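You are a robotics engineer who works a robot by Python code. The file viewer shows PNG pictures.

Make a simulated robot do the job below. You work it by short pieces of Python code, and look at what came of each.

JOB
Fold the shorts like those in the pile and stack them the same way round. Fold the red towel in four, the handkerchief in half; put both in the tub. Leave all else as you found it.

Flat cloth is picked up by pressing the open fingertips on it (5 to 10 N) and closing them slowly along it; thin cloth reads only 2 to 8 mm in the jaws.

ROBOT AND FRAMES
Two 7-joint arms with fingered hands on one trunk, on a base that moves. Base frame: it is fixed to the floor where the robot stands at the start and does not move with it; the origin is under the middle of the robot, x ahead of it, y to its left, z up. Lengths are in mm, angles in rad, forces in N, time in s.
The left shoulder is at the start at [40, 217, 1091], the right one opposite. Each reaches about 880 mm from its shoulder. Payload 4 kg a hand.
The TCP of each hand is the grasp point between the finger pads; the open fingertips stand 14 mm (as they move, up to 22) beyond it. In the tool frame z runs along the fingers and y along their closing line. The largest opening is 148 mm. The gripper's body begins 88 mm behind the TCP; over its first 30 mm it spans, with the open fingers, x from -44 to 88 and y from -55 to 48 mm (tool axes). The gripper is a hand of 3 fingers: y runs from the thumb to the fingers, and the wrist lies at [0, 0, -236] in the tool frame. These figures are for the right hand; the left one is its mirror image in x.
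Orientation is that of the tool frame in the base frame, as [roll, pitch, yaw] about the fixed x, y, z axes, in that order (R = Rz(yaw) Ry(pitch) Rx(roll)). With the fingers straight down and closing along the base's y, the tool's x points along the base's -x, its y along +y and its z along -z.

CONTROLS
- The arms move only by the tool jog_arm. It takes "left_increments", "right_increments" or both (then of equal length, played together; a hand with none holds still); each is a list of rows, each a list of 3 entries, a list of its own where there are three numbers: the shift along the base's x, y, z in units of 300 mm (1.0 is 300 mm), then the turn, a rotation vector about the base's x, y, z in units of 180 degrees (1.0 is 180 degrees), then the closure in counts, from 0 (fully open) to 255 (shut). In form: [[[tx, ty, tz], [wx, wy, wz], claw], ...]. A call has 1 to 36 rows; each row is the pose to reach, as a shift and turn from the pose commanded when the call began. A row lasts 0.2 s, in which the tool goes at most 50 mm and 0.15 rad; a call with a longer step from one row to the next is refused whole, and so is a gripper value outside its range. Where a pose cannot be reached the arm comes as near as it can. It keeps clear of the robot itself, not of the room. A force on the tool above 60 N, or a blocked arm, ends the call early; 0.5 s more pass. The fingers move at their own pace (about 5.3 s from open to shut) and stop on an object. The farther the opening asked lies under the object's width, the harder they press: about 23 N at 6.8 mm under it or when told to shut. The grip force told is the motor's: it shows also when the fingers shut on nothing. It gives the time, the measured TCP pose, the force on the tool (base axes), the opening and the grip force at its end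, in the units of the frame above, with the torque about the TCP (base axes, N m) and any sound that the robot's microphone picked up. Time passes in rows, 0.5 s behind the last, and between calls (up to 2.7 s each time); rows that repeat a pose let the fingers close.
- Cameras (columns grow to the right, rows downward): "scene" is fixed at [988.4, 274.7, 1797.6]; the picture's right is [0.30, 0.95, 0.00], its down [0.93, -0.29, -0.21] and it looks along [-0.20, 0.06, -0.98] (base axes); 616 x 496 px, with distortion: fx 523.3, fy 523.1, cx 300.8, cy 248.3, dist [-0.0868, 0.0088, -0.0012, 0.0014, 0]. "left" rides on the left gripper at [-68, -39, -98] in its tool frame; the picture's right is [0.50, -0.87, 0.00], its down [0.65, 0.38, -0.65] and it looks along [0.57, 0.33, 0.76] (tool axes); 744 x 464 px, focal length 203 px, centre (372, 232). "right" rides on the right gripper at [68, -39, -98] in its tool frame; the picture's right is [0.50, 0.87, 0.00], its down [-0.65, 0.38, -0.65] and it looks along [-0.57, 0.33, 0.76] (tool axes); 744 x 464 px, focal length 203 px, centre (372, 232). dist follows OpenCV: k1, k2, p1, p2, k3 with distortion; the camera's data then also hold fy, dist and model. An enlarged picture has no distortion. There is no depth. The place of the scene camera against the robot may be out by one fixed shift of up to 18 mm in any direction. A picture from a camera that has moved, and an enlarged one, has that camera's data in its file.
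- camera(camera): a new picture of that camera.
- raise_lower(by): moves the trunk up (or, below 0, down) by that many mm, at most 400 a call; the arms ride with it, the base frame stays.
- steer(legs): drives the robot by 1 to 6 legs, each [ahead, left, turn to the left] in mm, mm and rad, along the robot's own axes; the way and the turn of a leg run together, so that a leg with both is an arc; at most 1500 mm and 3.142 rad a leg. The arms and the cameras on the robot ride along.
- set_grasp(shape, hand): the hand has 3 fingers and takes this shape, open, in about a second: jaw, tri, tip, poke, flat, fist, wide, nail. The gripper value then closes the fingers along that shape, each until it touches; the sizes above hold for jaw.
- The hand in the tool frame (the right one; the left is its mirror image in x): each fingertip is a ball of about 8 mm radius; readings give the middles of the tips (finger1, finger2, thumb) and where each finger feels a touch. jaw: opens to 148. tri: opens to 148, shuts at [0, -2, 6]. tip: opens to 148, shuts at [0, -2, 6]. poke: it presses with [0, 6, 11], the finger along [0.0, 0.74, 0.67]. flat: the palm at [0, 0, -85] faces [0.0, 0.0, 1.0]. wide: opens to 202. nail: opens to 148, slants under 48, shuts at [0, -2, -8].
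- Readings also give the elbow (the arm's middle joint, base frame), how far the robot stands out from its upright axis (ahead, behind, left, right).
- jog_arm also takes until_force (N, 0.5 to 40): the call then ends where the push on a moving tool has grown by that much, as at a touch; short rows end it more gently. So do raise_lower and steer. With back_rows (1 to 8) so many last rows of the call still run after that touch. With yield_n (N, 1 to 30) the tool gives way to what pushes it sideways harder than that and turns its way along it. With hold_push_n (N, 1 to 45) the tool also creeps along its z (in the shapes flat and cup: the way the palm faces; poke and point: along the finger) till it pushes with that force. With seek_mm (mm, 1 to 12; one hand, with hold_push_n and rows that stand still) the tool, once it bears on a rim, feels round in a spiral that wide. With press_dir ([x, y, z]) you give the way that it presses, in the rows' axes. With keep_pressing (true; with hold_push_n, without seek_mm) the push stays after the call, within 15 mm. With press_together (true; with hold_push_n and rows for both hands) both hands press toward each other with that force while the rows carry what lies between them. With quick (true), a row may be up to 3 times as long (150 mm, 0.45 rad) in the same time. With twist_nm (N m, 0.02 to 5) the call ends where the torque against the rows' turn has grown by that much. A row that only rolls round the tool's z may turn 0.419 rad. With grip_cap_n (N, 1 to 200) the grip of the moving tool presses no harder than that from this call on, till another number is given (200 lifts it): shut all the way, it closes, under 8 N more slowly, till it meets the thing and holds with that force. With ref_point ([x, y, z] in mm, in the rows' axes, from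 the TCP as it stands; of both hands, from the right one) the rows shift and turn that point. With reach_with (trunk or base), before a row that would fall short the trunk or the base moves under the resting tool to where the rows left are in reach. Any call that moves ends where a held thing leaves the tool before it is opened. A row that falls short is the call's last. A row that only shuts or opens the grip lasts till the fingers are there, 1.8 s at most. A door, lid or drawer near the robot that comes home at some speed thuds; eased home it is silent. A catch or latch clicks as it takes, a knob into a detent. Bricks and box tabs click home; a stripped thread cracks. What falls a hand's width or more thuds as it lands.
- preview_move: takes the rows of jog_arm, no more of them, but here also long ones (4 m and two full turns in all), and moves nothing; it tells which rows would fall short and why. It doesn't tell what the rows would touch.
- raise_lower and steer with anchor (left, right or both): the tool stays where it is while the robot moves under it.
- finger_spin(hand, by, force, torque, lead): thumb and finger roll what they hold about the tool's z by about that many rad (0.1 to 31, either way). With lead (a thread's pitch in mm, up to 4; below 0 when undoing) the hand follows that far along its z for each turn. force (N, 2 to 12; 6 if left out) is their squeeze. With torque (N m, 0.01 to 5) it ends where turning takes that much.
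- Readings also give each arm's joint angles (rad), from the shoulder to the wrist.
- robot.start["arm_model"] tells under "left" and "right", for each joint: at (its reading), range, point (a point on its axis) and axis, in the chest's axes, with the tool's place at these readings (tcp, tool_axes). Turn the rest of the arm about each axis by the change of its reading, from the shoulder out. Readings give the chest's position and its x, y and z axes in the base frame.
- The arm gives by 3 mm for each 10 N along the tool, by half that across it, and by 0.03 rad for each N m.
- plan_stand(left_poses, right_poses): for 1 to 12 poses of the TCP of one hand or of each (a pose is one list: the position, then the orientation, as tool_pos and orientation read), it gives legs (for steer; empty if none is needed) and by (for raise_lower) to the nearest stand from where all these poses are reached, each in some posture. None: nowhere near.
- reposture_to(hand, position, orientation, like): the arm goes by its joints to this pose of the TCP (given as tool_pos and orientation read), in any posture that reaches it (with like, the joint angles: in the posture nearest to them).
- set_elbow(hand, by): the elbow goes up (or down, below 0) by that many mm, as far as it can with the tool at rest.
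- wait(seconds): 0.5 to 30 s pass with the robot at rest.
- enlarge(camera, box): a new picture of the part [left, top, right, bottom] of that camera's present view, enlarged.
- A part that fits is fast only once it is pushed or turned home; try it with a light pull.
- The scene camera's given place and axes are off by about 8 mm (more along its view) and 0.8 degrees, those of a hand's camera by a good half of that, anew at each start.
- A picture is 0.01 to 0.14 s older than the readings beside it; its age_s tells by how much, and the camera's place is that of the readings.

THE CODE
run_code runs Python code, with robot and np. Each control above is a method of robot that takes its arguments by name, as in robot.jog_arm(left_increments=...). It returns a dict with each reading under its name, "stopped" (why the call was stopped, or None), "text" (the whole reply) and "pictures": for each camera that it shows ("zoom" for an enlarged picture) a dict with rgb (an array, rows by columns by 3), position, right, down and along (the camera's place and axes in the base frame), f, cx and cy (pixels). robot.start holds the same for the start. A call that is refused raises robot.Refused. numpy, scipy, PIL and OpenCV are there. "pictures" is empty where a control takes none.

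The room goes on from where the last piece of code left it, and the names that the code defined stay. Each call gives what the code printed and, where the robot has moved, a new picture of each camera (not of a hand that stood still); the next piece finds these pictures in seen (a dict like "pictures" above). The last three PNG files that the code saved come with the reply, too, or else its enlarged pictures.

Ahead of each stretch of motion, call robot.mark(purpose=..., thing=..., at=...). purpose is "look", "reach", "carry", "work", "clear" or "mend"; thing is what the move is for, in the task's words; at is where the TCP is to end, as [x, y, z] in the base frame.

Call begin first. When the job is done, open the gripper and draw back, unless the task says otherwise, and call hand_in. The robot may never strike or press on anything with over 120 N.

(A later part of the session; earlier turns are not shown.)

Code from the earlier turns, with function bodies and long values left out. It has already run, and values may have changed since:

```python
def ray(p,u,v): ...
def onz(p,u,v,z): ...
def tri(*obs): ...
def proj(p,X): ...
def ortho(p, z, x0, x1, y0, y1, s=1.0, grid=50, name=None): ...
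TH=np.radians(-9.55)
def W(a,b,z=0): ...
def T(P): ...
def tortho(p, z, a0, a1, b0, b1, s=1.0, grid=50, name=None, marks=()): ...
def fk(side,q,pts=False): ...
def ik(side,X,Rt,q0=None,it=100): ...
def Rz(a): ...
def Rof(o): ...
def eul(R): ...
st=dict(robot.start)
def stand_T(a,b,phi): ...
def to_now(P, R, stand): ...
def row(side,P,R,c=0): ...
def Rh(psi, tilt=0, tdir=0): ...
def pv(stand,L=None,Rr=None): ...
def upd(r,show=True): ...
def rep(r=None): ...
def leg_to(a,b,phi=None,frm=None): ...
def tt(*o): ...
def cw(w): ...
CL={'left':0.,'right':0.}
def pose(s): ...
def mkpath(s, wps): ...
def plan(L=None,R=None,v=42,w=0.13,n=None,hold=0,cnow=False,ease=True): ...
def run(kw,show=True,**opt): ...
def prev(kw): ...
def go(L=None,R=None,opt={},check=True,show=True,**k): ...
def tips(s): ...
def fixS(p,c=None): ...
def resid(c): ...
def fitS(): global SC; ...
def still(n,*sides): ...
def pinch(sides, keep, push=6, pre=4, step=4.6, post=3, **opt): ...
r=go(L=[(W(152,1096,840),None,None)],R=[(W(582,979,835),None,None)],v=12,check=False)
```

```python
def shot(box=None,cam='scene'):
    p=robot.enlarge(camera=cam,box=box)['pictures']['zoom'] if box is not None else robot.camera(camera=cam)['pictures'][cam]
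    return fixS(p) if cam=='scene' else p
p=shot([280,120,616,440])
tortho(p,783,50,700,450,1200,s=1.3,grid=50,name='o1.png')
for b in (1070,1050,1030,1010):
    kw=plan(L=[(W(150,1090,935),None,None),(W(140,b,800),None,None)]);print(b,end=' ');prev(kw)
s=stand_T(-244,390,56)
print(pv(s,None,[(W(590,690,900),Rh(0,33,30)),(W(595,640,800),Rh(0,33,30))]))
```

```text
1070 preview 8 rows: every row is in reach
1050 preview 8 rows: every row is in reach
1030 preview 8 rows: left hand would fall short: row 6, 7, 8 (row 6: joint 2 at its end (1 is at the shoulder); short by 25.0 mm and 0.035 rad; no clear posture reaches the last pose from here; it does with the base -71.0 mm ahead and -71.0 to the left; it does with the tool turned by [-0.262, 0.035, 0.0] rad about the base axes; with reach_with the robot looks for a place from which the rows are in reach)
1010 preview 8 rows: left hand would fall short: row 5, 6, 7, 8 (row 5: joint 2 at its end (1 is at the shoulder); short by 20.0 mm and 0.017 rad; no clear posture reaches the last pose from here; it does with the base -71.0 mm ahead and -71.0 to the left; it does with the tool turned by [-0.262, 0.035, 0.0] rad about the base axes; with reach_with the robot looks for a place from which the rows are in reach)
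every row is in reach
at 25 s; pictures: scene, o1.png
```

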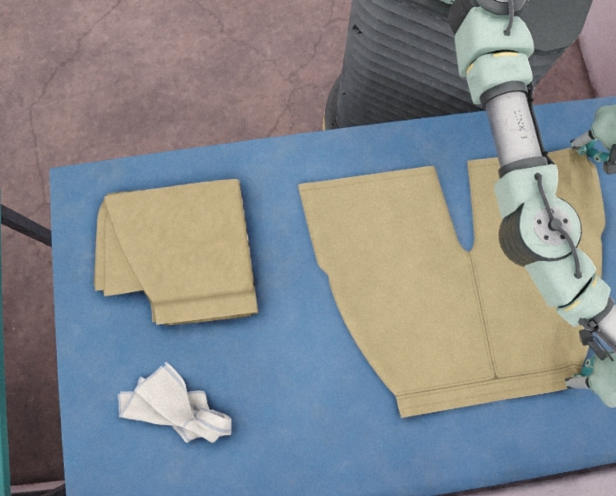

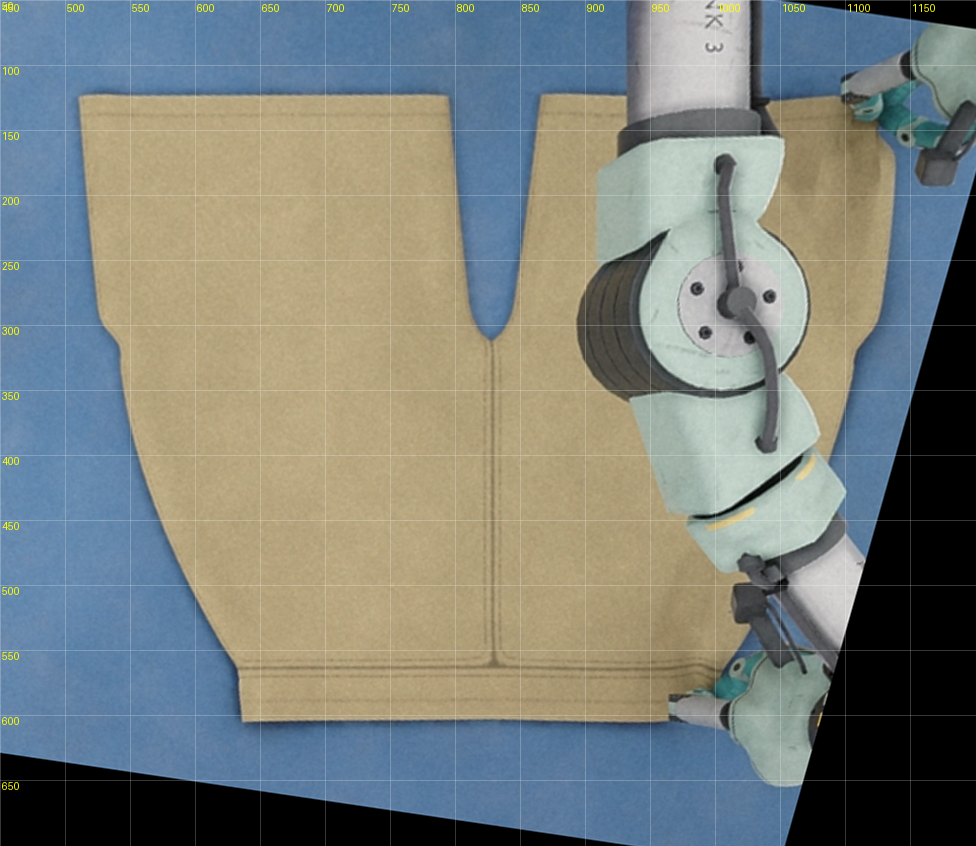

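```python
robot.mark(purpose='work',thing='shorts',at=list(W(595,645,800)))
r=go(L=[(W(153,1085,915),None,None),(W(156,1056,985),None,None)],R=[(W(585,973,872),Rh(0,18,28),None),(W(590,960,905),Rh(0,36,28),None)],v=25,w=0.09)
r=upd(robot.steer(legs=[leg_to(-238,921-255)]))
```

```text
preview 9 rows: left hand would fall short: row 8, 9 (row 8: joint 2 at its end (1 is at the shoulder); short by 15.0 mm and 0.017 rad; no clear posture reaches the last pose from here; it does with the base -71.0 mm ahead and -71.0 to the left; it does with the tool turned by [-0.262, 0.035, 0.0] rad about the base axes; with reach_with the robot looks for a place from which the rows are in reach)
Traceback (most recent call last):
  File "code24", line 3, in <module>
    r=go(L=[(W(153,1085,915),None,None),(W(156,1056,985),None,None)],R=[(W(585,973,872),Rh(0,18,28),None),(W(590,960,905),Rh(0,36,28),None)],v=25,w=0.09)
  File "code16", line 42, in go
    if check and not prev(kw): raise RuntimeError('not in reach')
                               ^^^^^^^^^^^^^^^^^^^^^^^^^^^^^^^^^^
RuntimeError: not in reach
at 25 s; pictures: scene
```

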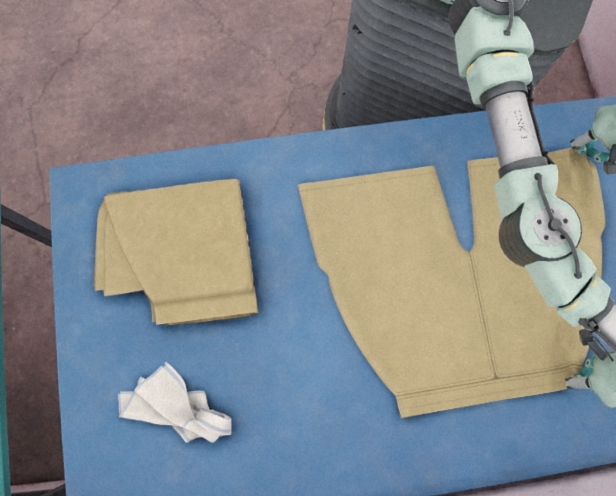

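```python
r=go(L=[(W(153,1083,915),Rh(0,7,-90),None),(W(156,1046,990),Rh(0,15,-90),None)],R=[(W(585,973,872),Rh(0,18,28),None),(W(590,960,905),Rh(0,36,28),None)],v=25,w=0.09)
r=upd(robot.steer(legs=[leg_to(-238,921-255)]))
```

```text
preview 9 rows: every row is in reach
t 27.6 stopped None | base a,b,phi [-228.4  921.2   56. ] chest z 1090.1
  left T [ 156.3 1045.8  989.5] F [-0.1, 0.0, -2.2] w 16.1 g 23.3 q [ 1.77 -0.36 -1.35  1.28 -1.88  1.95 -1.48]
  right T [590.8 959.7 904.8] F [-1.0, 0.1, -1.1] w 17.9 g 22.9 q [ 1.35  1.53 -1.31  1.6  -2.29  1.28  2.35]
  > left joints allow a turn about the tool's z of: [1.396, -4.538]
  > right joints allow a turn about the tool's z of: [0.524, -5.236]
  > stops so far: 1
t 30.3 stopped None | base a,b,phi [-237.9  664.    56.2] chest z 1090.1
  left T [149.3 790.2 989.7] F [0.2, 0.1, -1.8] w 16.1 g 23.1 q [ 1.77 -0.36 -1.35  1.28 -1.88  1.95 -1.49]
  right T [583.1 703.6 904.7] F [-0.7, 0.2, -0.8] w 17.9 g 23.0 q [ 1.35  1.53 -1.31  1.6  -2.29  1.28  2.35]
  > stops so far: 1
at 30 s; pictures: scene, right, left
```

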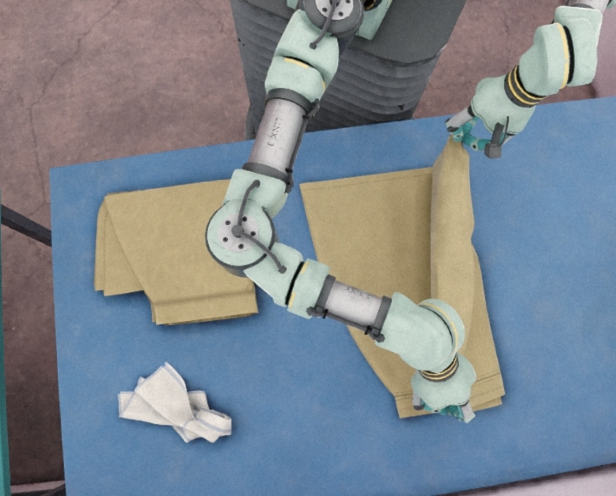

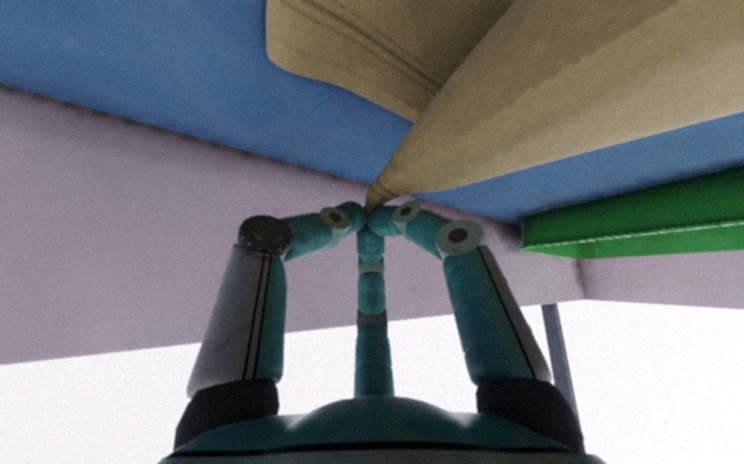

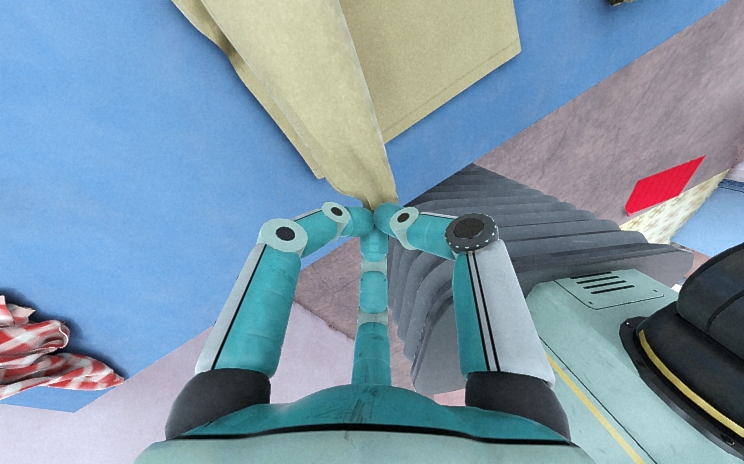

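```python
r=upd(robot.steer(legs=[leg_to(-246,472,42)],anchor='both'))
p=shot([280,120,616,440])
a=robot.enlarge(camera='left',box=[160,0,540,237])
```

```text
t 35.0 stopped stopped in leg 1: the robot was blocked (no touch is felt but through what it carries); the commanded pose is now the measured one | base a,b,phi [-236.8  608.3   52.1] chest z 1090.1
  left T [147.3 783.9 990.5] F [0.9, 0.3, -1.4] w 16.1 g 22.7 q [ 1.76 -0.19 -1.38  1.34 -1.86  1.96 -1.53]
  right T [580.6 697.  905.8] F [-1.8, 0.3, -0.5] w 17.9 g 23.3 q [ 1.37  1.3  -1.28  1.53 -2.4   1.37  2.38]
  > the trunk leant on something, up to 95 N
  > hardest press of base, trunk or arm so far: 49 N
  > stops so far: 2
  > stopped in leg 1: the robot was blocked (no touch is felt but through what it carries); the commanded pose is now the measured one
at 35 s; hardest press of base, trunk or arm so far: 49 N; pictures: scene, right, left, 070_zoom.png, 071_zoom.png
```

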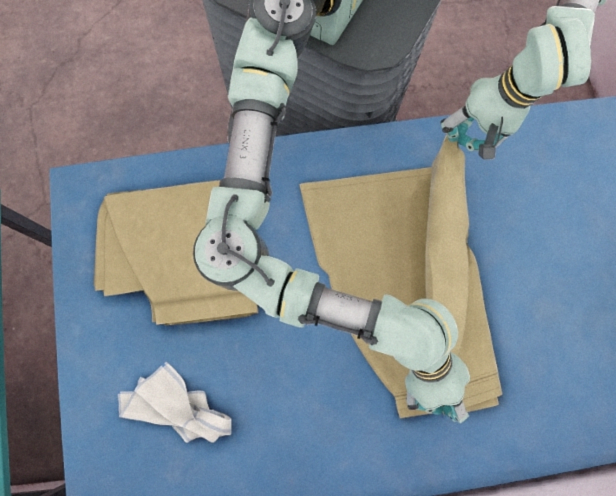

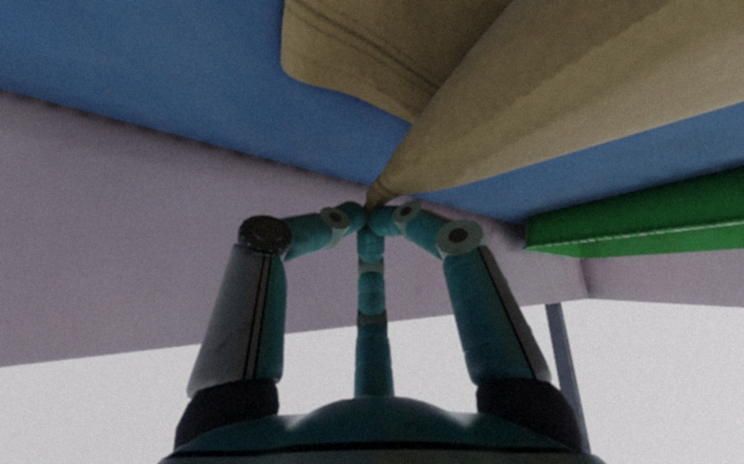

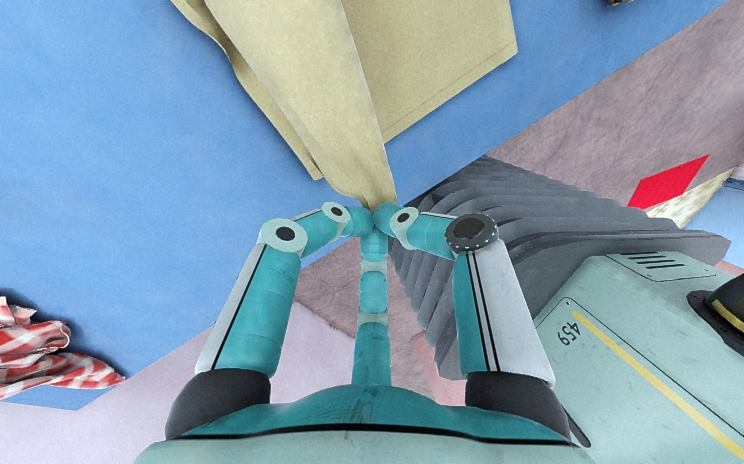

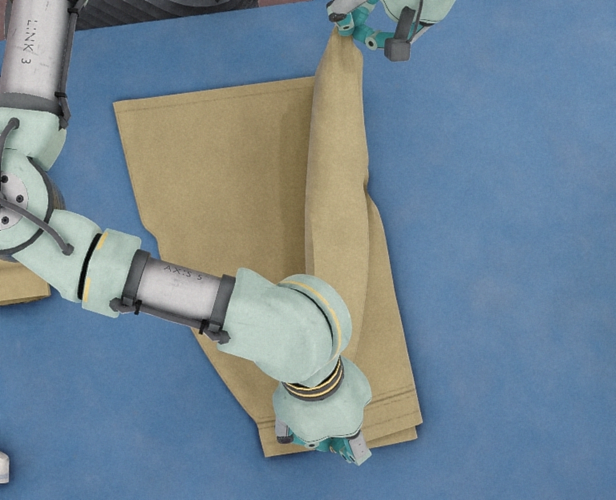

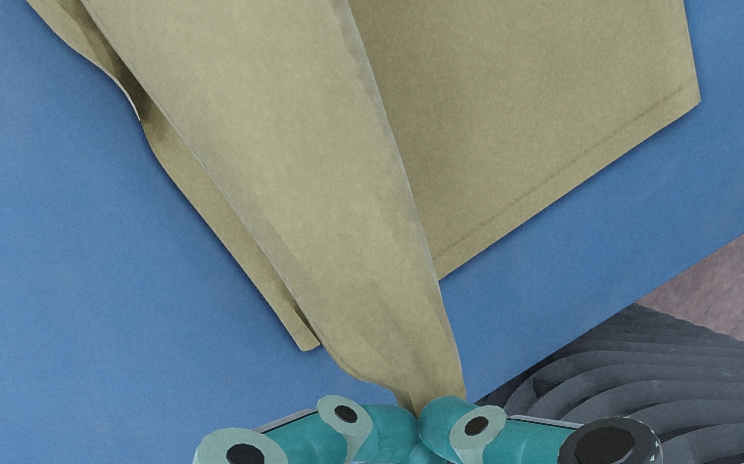

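```python
def support(phi): return 195*abs(np.cos(np.radians(phi)))+170*abs(np.sin(np.radians(phi)))
def edge_a(b): return 6+0.0125*min(b,1200)
def after(frm,lg):
    x,y,h=frm;d=np.array([lg[0],lg[1],0.]);th=lg[2]
    if abs(th)>1e-4: d=Rz(th/2)@d*np.sin(th/2)/(th/2)
    d=Rz(h)@d;return [x+d[0],y+d[1],h+th]
def legs_to(*pts):
    f=list(st['robot x, y, heading']);out=[];worst=[]
    for p in pts:
        lg=leg_to(*p,frm=f);cl=[]
        for u in np.linspace(0.1,1,10):
            g=after(f,[u*x for x in lg]);t=T([g[0],g[1],0]);ph=np.degrees(g[2]-TH)
            cl.append(edge_a(t[1]-150)-t[0]-support(ph))
        print('leg',np.round(lg,2),'clearance',np.round(cl));out.append(lg);f=after(f,lg)
    return out
lg=legs_to((-272,590,None),(-277,468,45))
robot.mark(purpose='mend',thing='shorts',at=list(W(581,697,905)))
r=upd(robot.steer(legs=lg,anchor='both'))
```

```text
leg [-36.08  16.51   0.  ] clearance [-2.  2.  5.  9. 12. 16. 19. 23. 26. 30.]
leg [-94.83 -77.04  -0.12] clearance [29. 28. 27. 27. 27. 27. 27. 27. 28. 29.]
t 40.2 stopped None | base a,b,phi [-275.5  467.2   44.9] chest z 1090.1
  left T [149.3 782.7 989.9] F [0.6, 0.3, -1.1] w 16.1 g 22.9 q [ 1.81  0.01 -1.54  1.04 -1.81  2.01 -1.96]
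  right T [582.8 694.1 904.3] F [-1.4, 0.4, -0.9] w 17.9 g 23.3 q [ 1.48  0.63 -1.27  0.78 -2.44  1.32  2.17]
  > the trunk leant on something, up to 24 N
  > hardest press of base, trunk or arm so far: 49 N
  > stops so far: 2
at 40 s; hardest press of base, trunk or arm so far: 49 N; pictures: scene
```

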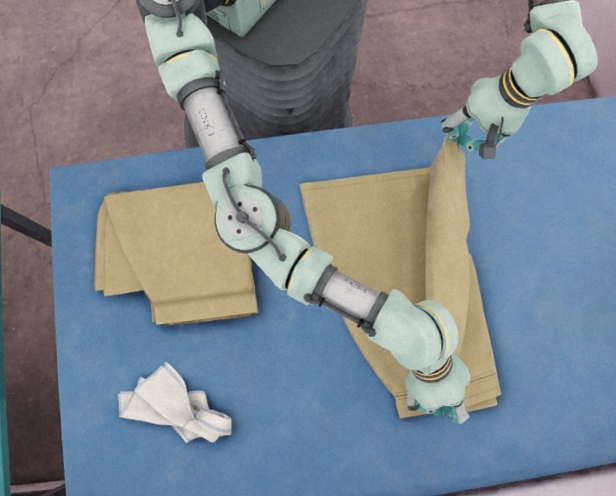

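```python
robot.mark(purpose='work',thing='shorts',at=list(W(597,645,810)))
L=[(W(152,755,1042),Rh(0,10,-90),None),(W(145,650,1005),Rh(0,8,-90),None),(W(138,565,905),Rh(0,8,-90),None),(W(133,527,822),Rh(0,8,-90),None)]
R=[(W(582,692,905),None,None),(W(587,682,890),None,None),(W(592,662,852),None,None),(W(595,651,820),None,None)]
r=go(L=L,R=R,v=25)
p=shot([280,120,616,440])
tortho(p,786,50,700,450,1000,s=1.3,grid=50,name='o1.png')
```

```text
preview 18 rows: every row is in reach
t 44.6 stopped None | base a,b,phi [-275.5  467.2   44.9] chest z 1090.2
  left T [132.7 526.3 821.6] F [2.9, 1.1, -0.9] w 16.1 g 22.5 q [ 1.5  -0.37 -1.61  1.39 -2.08  1.72 -1.13]
  right T [594.  650.6 819.8] F [-3.6, -0.7, -0.1] w 17.9 g 22.9 q [ 1.32  0.71 -1.23  0.81 -2.4   1.15  2.2 ]
  > left joints allow a turn about the tool's z of: [1.92, -3.316]
  > right joints allow a turn about the tool's z of: [0.873, -5.236]
  > hardest press of base, trunk or arm so far: 49 N
  > stops so far: 2
at 45 s; hardest press of base, trunk or arm so far: 49 N; pictures: scene, right, left, o1.png
```

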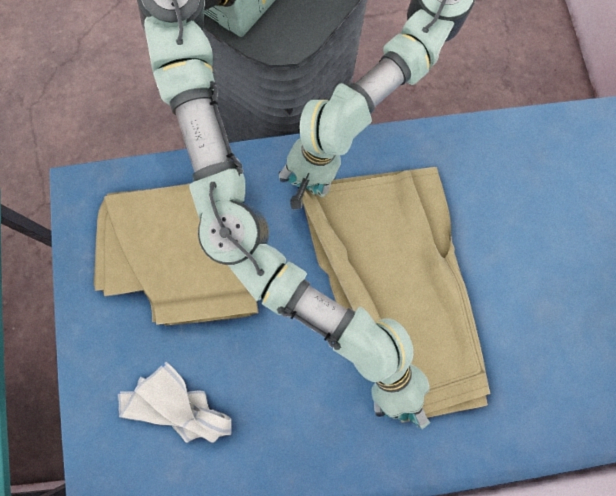

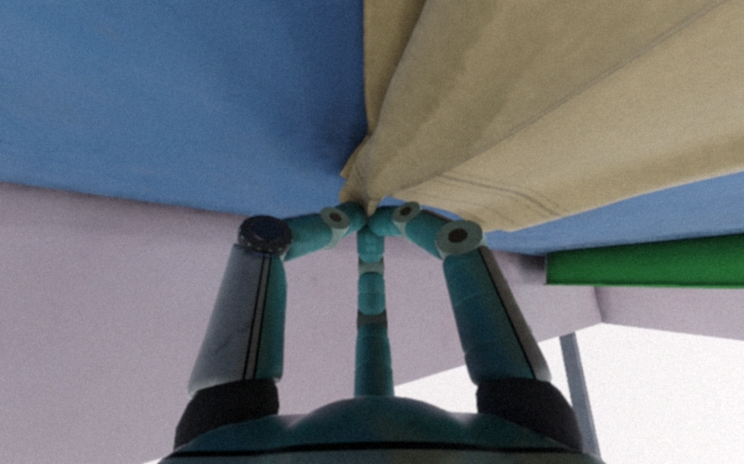

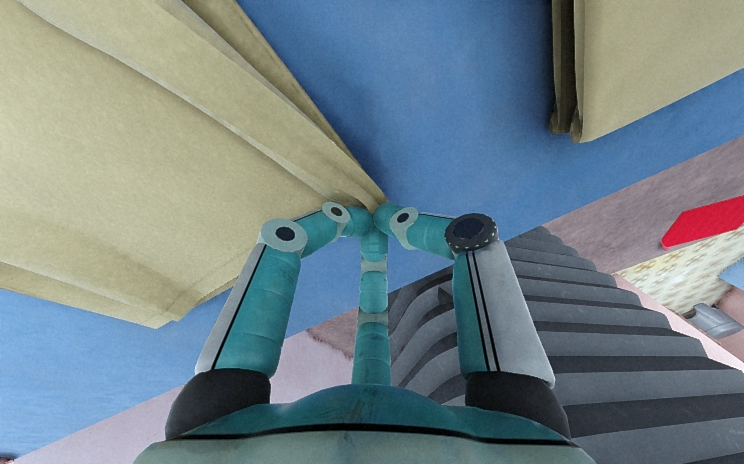

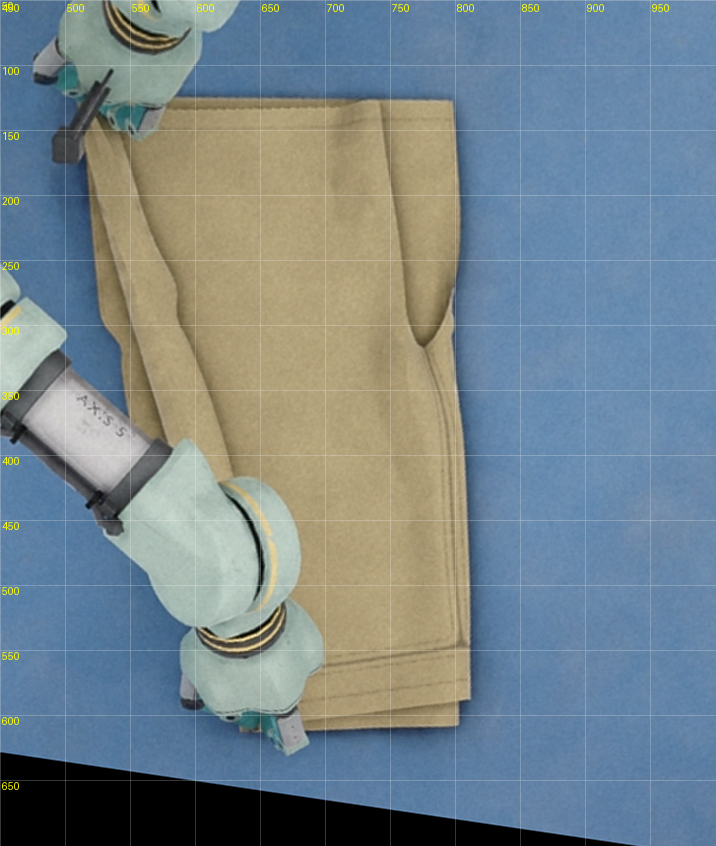

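```python
a=robot.enlarge(camera='scene',box=[400,330,520,430])
b=robot.enlarge(camera='right',box=[280,60,620,272])
c=robot.enlarge(camera='left',box=[140,60,480,272])
```

```text
at 45 s; hardest press of base, trunk or arm so far: 49 N; pictures: 079_zoom.png, 080_zoom.png, 081_zoom.png
```

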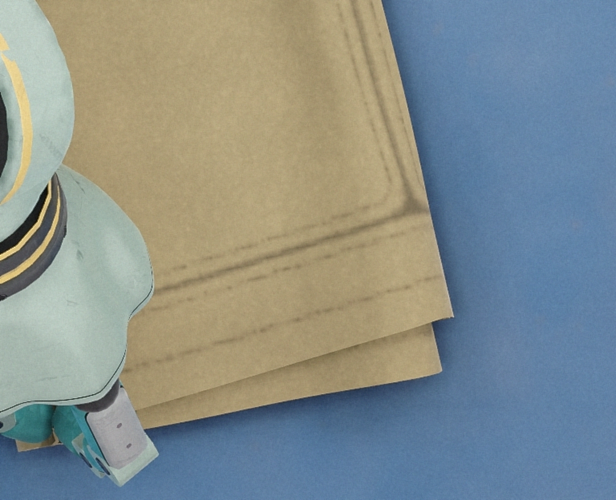

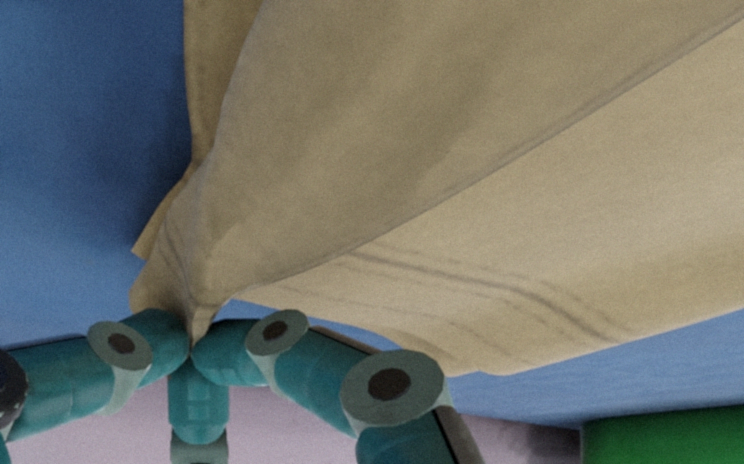

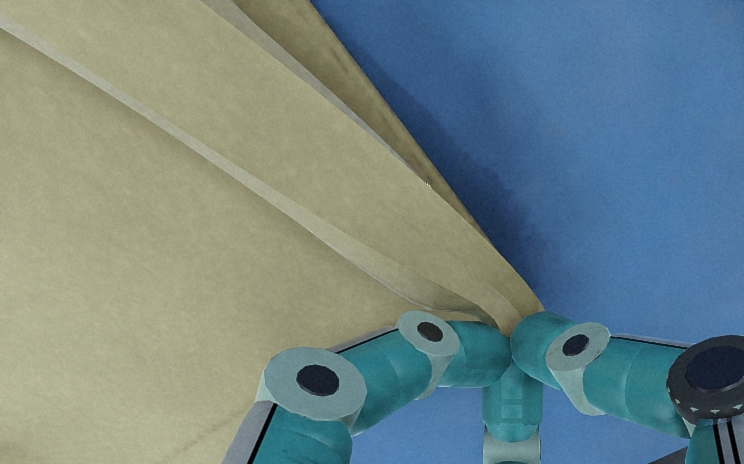

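```python
robot.mark(purpose='mend',thing='shorts',at=list(W(587,684,822)))
L=[(W(142,640,925),Rh(0,4,-90),None),(W(150,760,995),Rh(0,0,-90),None),(W(150,815,1000),Rh(0),None)]
R=[(W(587,700,875),Rh(0,42,32),None),(W(583,765,910),Rh(0,51,34),None),(W(582,795,915),Rh(0,54,35),None)]
r=go(L=L,R=R,v=30)
p=shot([280,120,616,440])
tortho(p,786,50,700,450,1000,s=1.3,grid=50,name='o1.png')
```

```text
preview 14 rows: every row is in reach
t 48.8 stopped None | base a,b,phi [-275.5  467.2   44.9] chest z 1090.3
  left T [ 149.7  815.  1000.1] F [0.0, -0.4, -1.0] w 16.1 g 23.1 q [ 1.92 -0.02 -1.68  1.07 -1.87  2.   -1.93]
  right T [581.6 794.6 915.7] F [-0.7, 0.3, -0.7] w 17.7 g 23.2 q [ 1.38  0.52 -1.17  0.8  -2.61  0.96  2.48]
  > left joints allow a turn about the tool's z of: [1.047, -5.236]
  > right joints allow a turn about the tool's z of: [0.698, -5.934]
  > hardest press of base, trunk or arm so far: 49 N
  > stops so far: 2
at 49 s; hardest press of base, trunk or arm so far: 49 N; pictures: scene, right, left, o1.png
```

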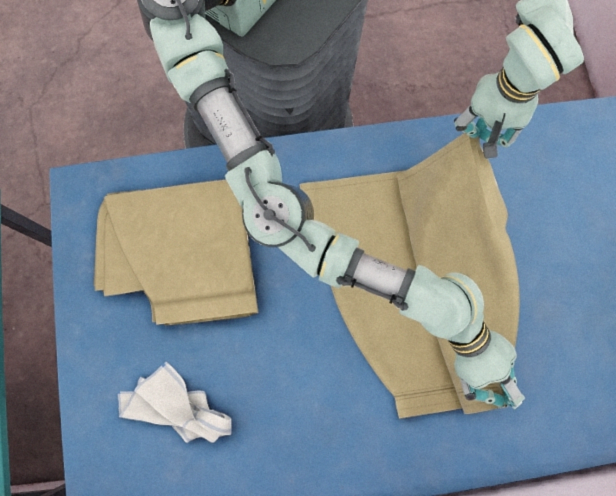

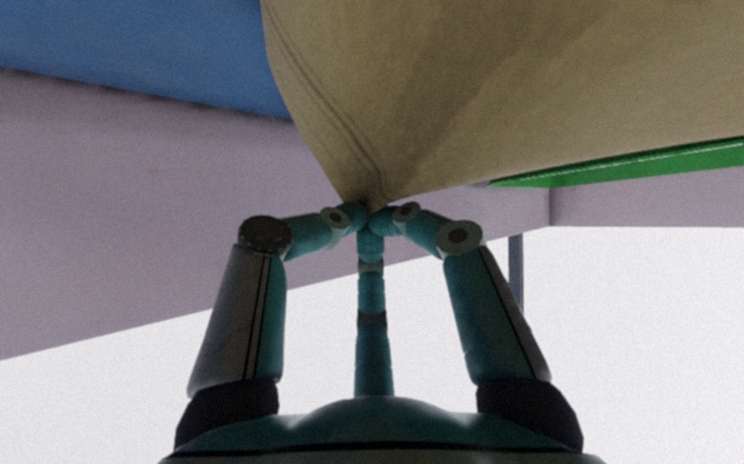

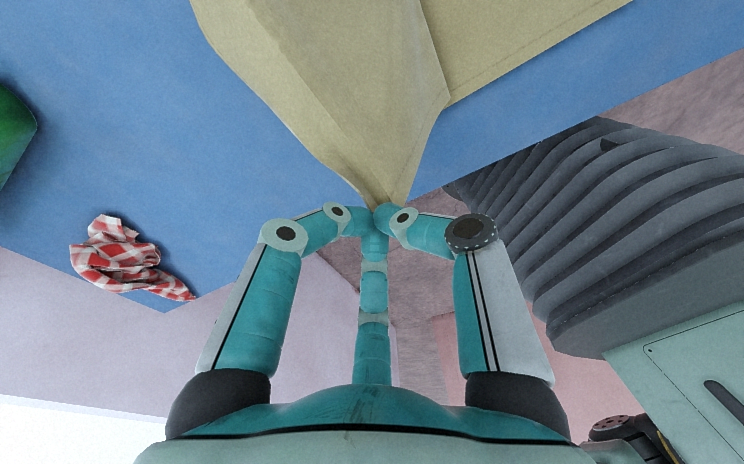

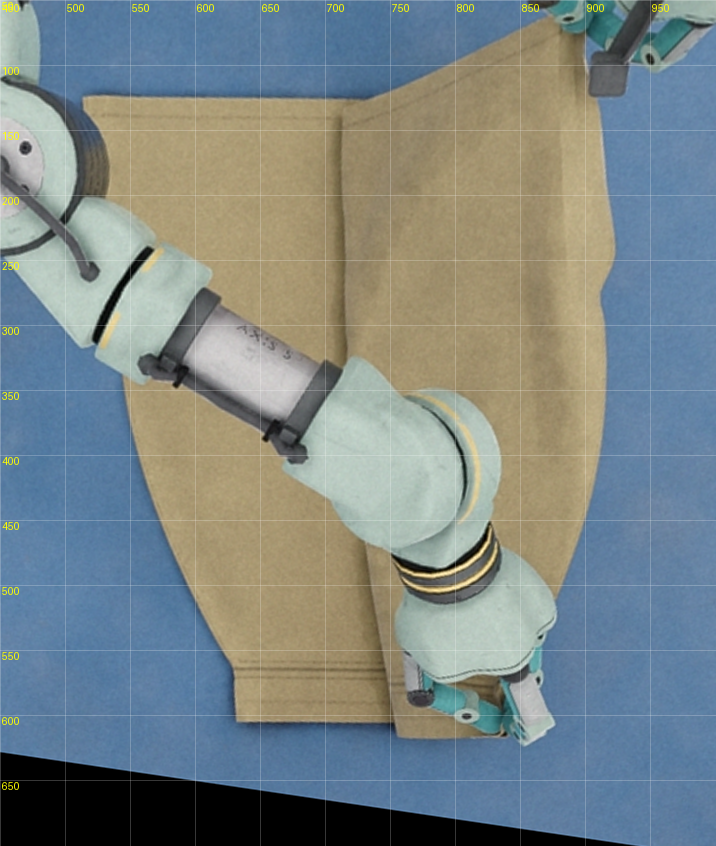

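```python
L=[(W(153,822,1105),None,None),(W(153,862,1085),None,None),(W(150,868,1042),None,None)]
R=[(W(582,803,988),Rh(0,62,36),None),(W(582,848,972),Rh(0,69,37),None),(W(582,855,947),Rh(0,69,37),None)]
r=go(L=L,R=R,v=25)
p=shot([280,120,616,440])
tortho(p,786,50,700,450,1000,s=1.3,grid=50,name='o1.png')
```

```text
preview 10 rows: every row is in reach
t 51.5 stopped None | base a,b,phi [-275.5  467.2   44.9] chest z 1090.3
  left T [ 150.4  868.2 1042.7] F [0.6, -0.3, -0.4] w 16.1 g 22.4 q [ 1.99 -0.04 -1.78  0.82 -1.82  2.09 -2.22]
  right T [582.4 856.3 946.7] F [-1.1, 0.6, 0.1] w 17.7 g 23.0 q [ 1.33  0.4  -1.05  0.7  -2.87  0.66  2.76]
  > left joints allow a turn about the tool's z of: [0.698, -5.585]
  > right joints allow a turn about the tool's z of: [0.349, -6.283]
  > hardest press of base, trunk or arm so far: 49 N
  > stops so far: 2
at 52 s; hardest press of base, trunk or arm so far: 49 N; pictures: scene, right, left, o1.png
```

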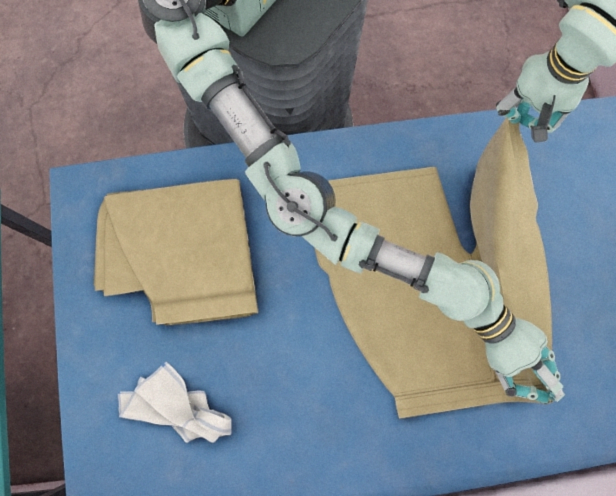

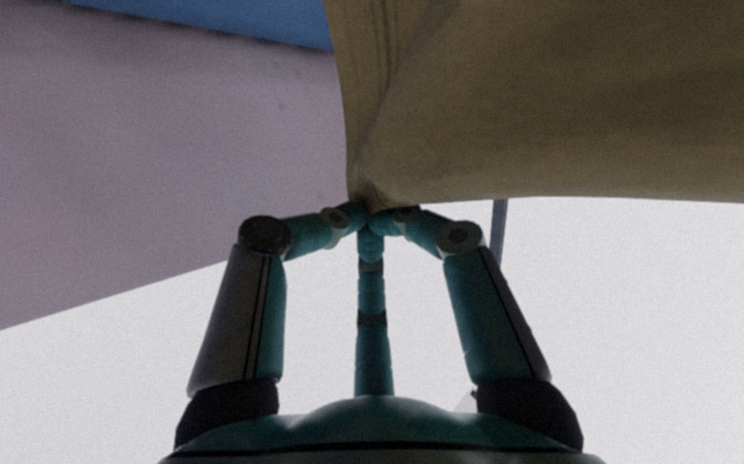

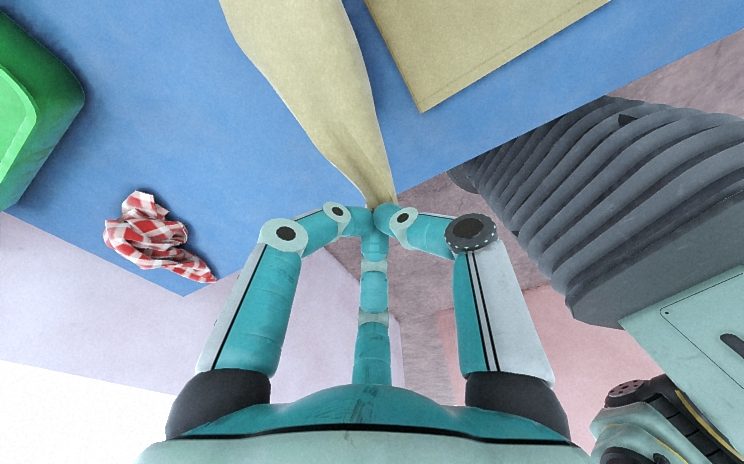

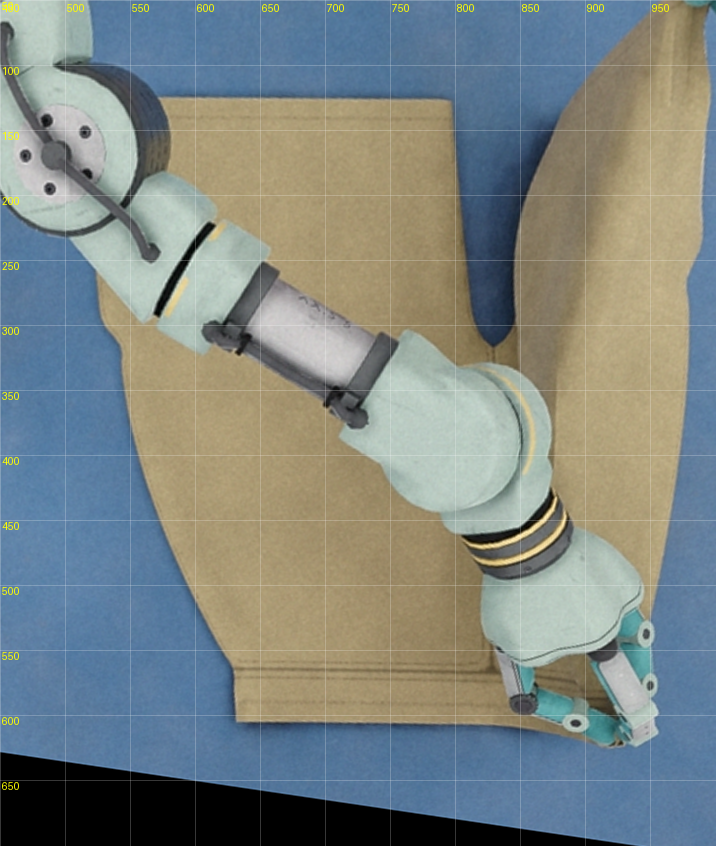

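```python
robot.mark(purpose='work',thing='shorts',at=list(W(592,690,820)))
L=[(W(146,795,1032),None,None),(W(142,705,985),None,None),(W(138,630,900),None,None),(W(136,590,825),None,None)]
R=[(W(584,805,935),Rh(0,62,38),None),(W(587,752,905),Rh(0,55,42),None),(W(590,712,862),Rh(0,48,48),None),(W(591,690,825),Rh(0,45,50),None)]
r=go(L=L,R=R,v=25)
p=shot([280,120,616,440])
tortho(p,786,50,700,450,1000,s=1.3,grid=50,name='o1.png')
```

```text
preview 17 rows: every row is in reach
t 55.7 stopped None | base a,b,phi [-275.5  467.2   44.9] chest z 1090.5
  left T [134.9 589.8 824.2] F [1.5, 0.1, -0.4] w 16.1 g 22.7 q [ 1.58 -0.31 -1.68  1.4  -2.08  1.75 -1.18]
  right T [590.8 688.6 824.8] F [-0.8, -0.2, 0.7] w 17.7 g 23.5 q [ 1.23  0.71 -1.05  0.77 -2.1   0.93  2.06]
  > left joints allow a turn about the tool's z of: [1.745, -4.538]
  > right joints allow a turn about the tool's z of: [1.047, -5.061]
  > hardest press of base, trunk or arm so far: 49 N
  > stops so far: 2
at 56 s; hardest press of base, trunk or arm so far: 49 N; pictures: scene, right, left, o1.png
```

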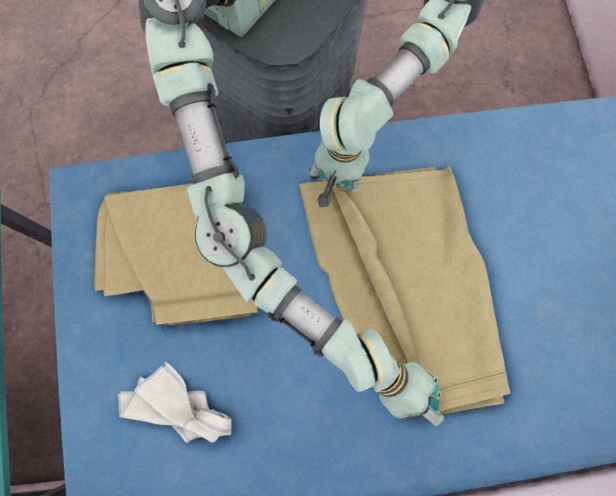

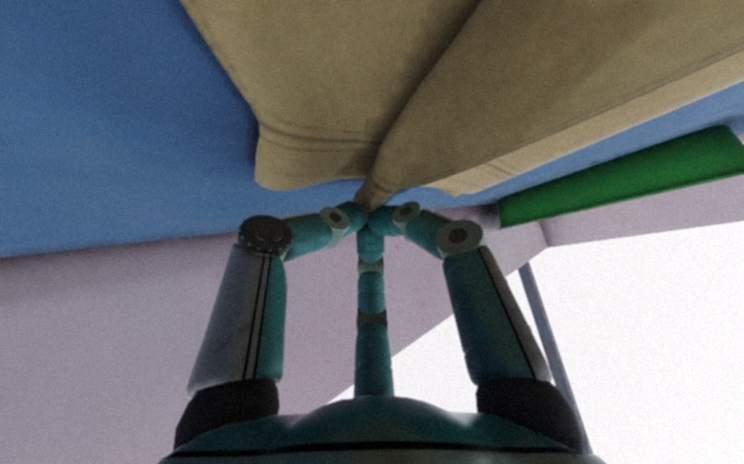

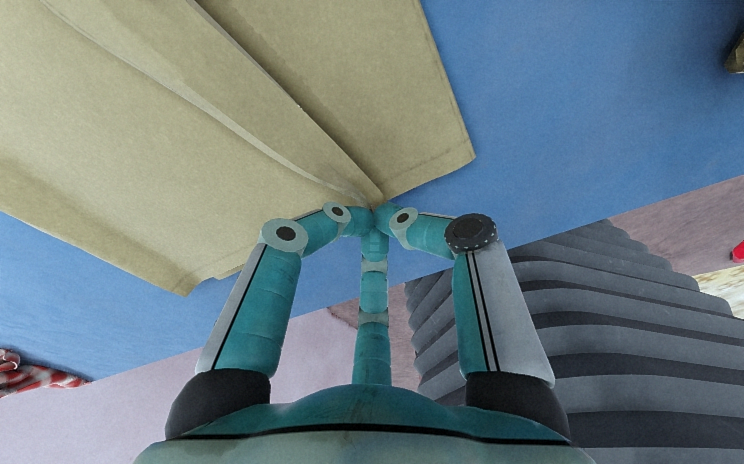

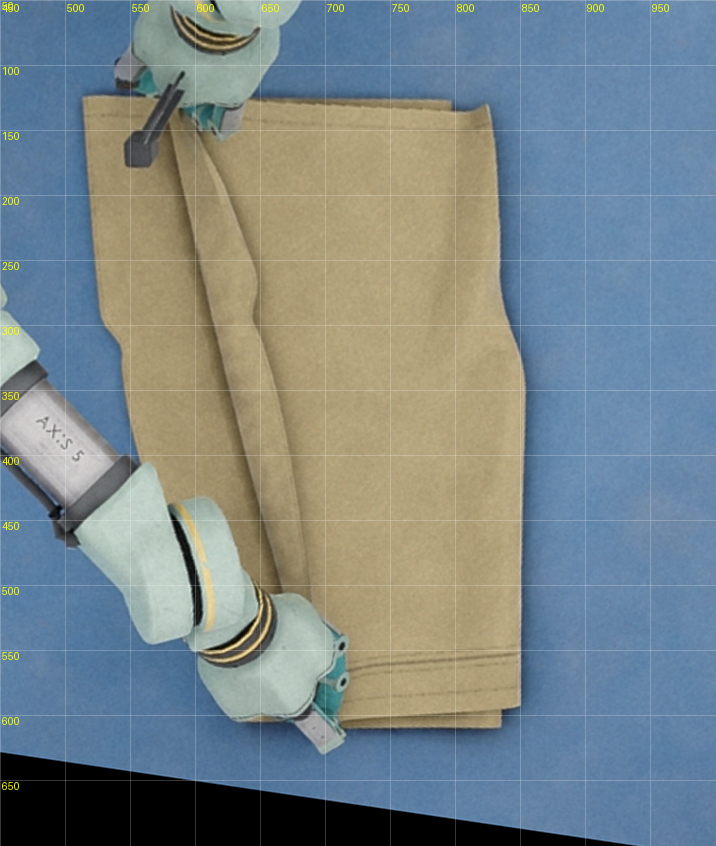

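```python
r=go(L=[(W(134,572,822),None,None),(W(134,562,812),None,None)],R=[(W(591,670,824),None,None),(W(591,660,817),None,None)],v=10)
p=shot([280,120,616,440])
tortho(p,786,50,700,450,1000,s=1.3,grid=50,name='o1.png')
```

```text
preview 5 rows: every row is in reach
t 57.5 stopped None | base a,b,phi [-275.5  467.2   44.9] chest z 1090.5
  left T [134.7 561.9 811.8] F [1.5, 0.5, 0.1] w 16.1 g 23.0 q [ 1.56 -0.37 -1.7   1.38 -2.1   1.74 -1.14]
  right T [590.6 660.1 816.6] F [-1.1, 0.6, 0.4] w 17.7 g 23.6 q [ 1.18  0.78 -1.04  0.85 -2.09  0.92  2.07]
  > left joints allow a turn about the tool's z of: [1.92, -4.538]
  > right joints allow a turn about the tool's z of: [1.047, -5.061]
  > hardest press of base, trunk or arm so far: 49 N
  > stops so far: 2
at 58 s; hardest press of base, trunk or arm so far: 49 N; pictures: scene, right, left, o1.png
```

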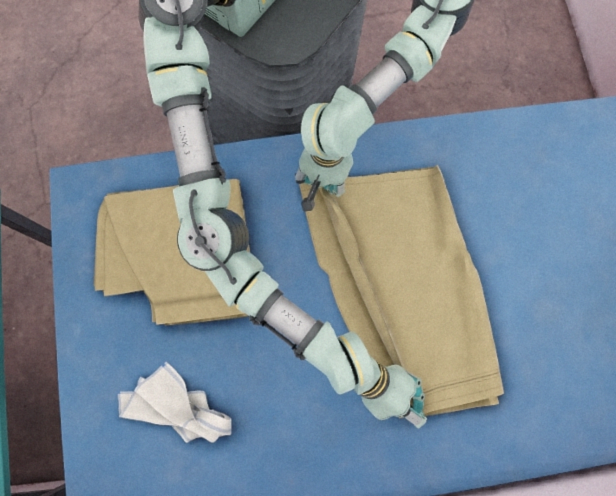

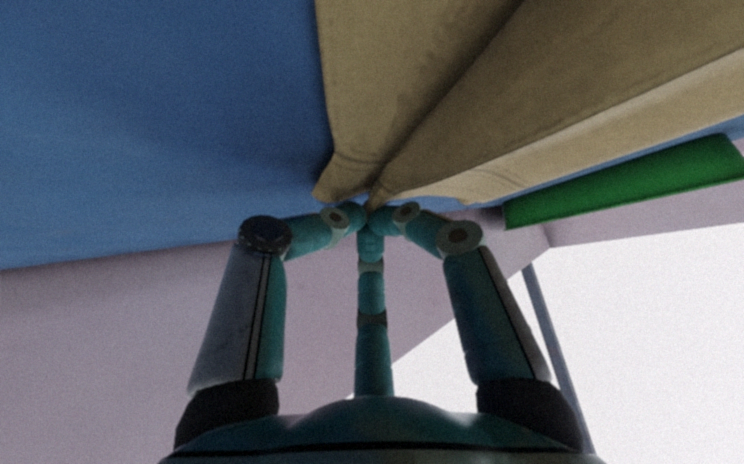

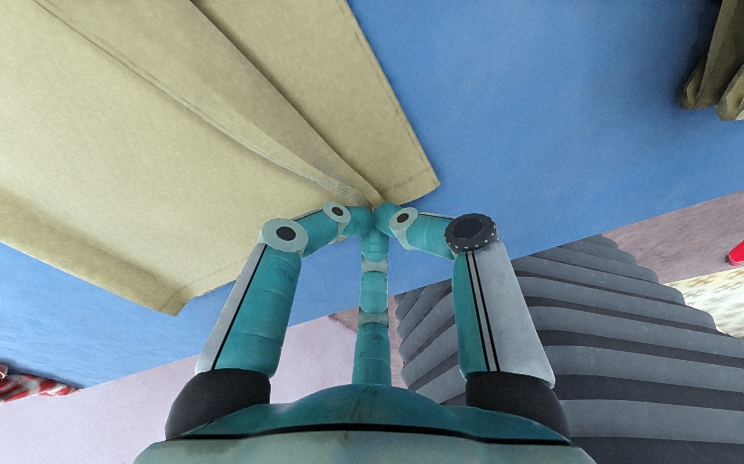

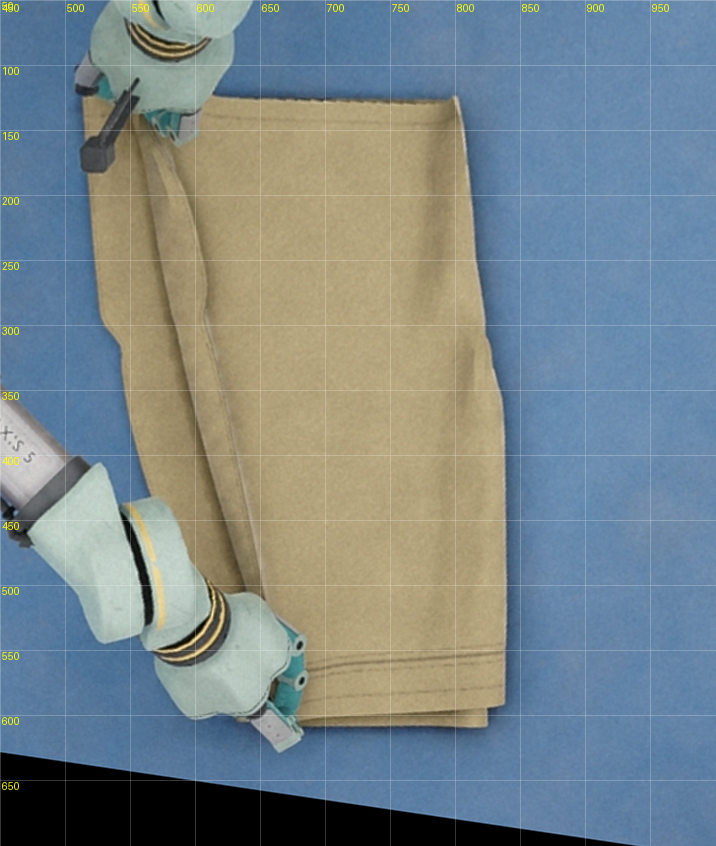

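```python
robot.mark(purpose='clear',thing='shorts',at=list(W(570,630,880)))
kw=plan(L=[(W(134,561,815),None,cw(50))],R=[(W(591,656,826),None,cw(50))],n=7,cnow=True,ease=False)
r=run(kw)
p=shot([280,120,616,440])
tortho(p,786,50,700,450,1000,s=1.3,grid=50,name='o1.png')
```

```text
t 59.7 stopped None | base a,b,phi [-275.5  467.2   44.9] chest z 1090.5
  left T [133.4 560.7 814.8] F [0.1, -0.1, -0.4] w 49.4 g 0.0 q [ 1.56 -0.37 -1.69  1.39 -2.09  1.74 -1.14]
  right T [591.3 656.  826.1] F [-0.1, 0.0, 0.3] w 49.1 g 0.0 q [ 1.19  0.8  -1.04  0.87 -2.09  0.94  2.07]
  > left joints allow a turn about the tool's z of: [1.92, -4.538]
  > right joints allow a turn about the tool's z of: [1.047, -5.061]
  > hardest press of base, trunk or arm so far: 49 N
  > stops so far: 2
at 60 s; hardest press of base, trunk or arm so far: 49 N; pictures: scene, right, left, o1.png
```

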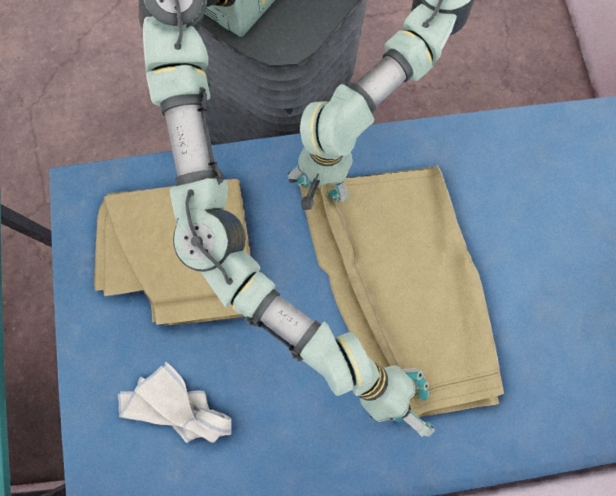

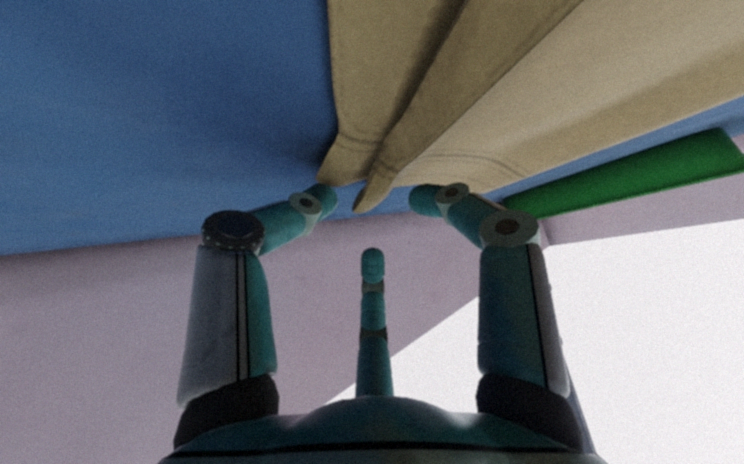

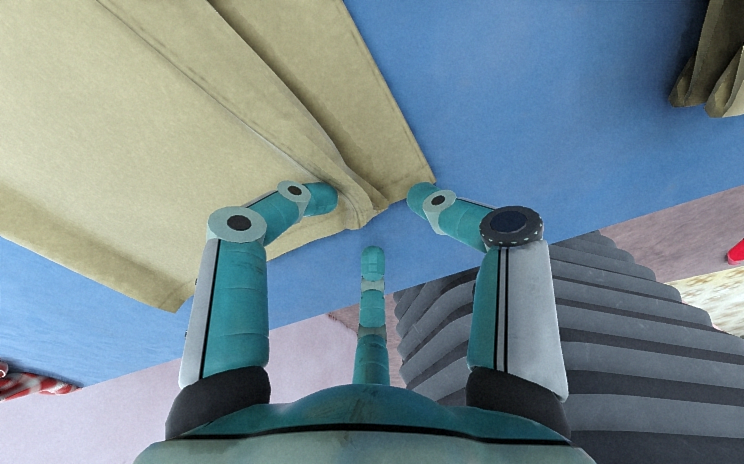

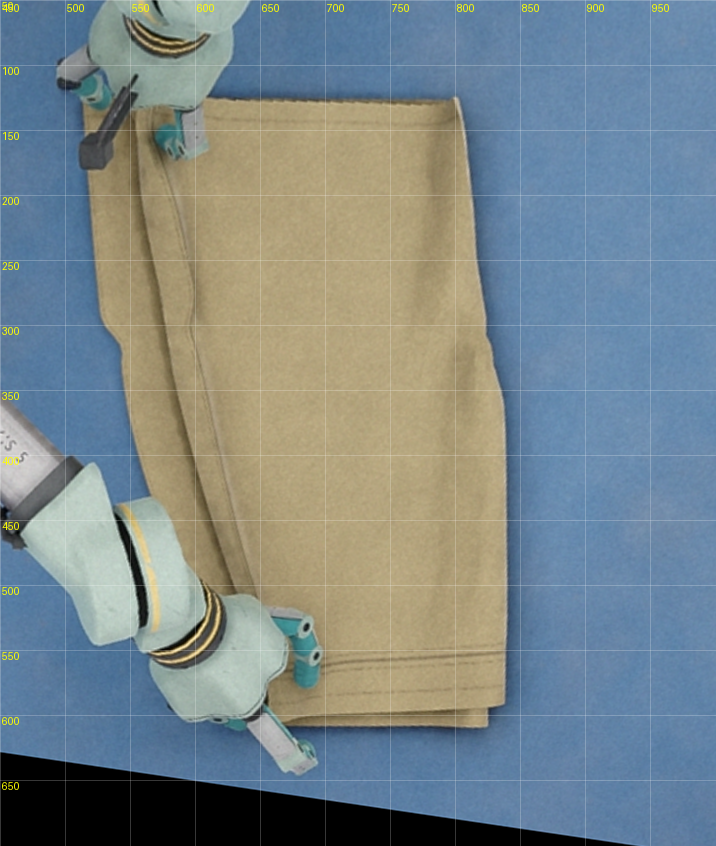

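```python
a=robot.enlarge(camera='scene',box=[290,170,430,340])
b=robot.enlarge(camera='right',box=[280,40,620,252])
c=robot.enlarge(camera='left',box=[180,40,500,252])
zA=fixS(a['pictures']['zoom']);zB=b['pictures']['zoom'];zC=c['pictures']['zoom']
for s in('left','right'): print(s,[np.round(T(t),1) for t in tips(s)])
```

```text
left [array([161.1, 577.2, 809. ]), array([105.6, 576.3, 809. ]), array([133.8, 527.4, 809.2])]
right [array([566.6, 677.6, 819. ]), array([617. , 669. , 843.9]), array([598.7, 631.2, 804. ])]
at 60 s; hardest press of base, trunk or arm so far: 49 N; pictures: 101_zoom.png, 102_zoom.png, 103_zoom.png
```

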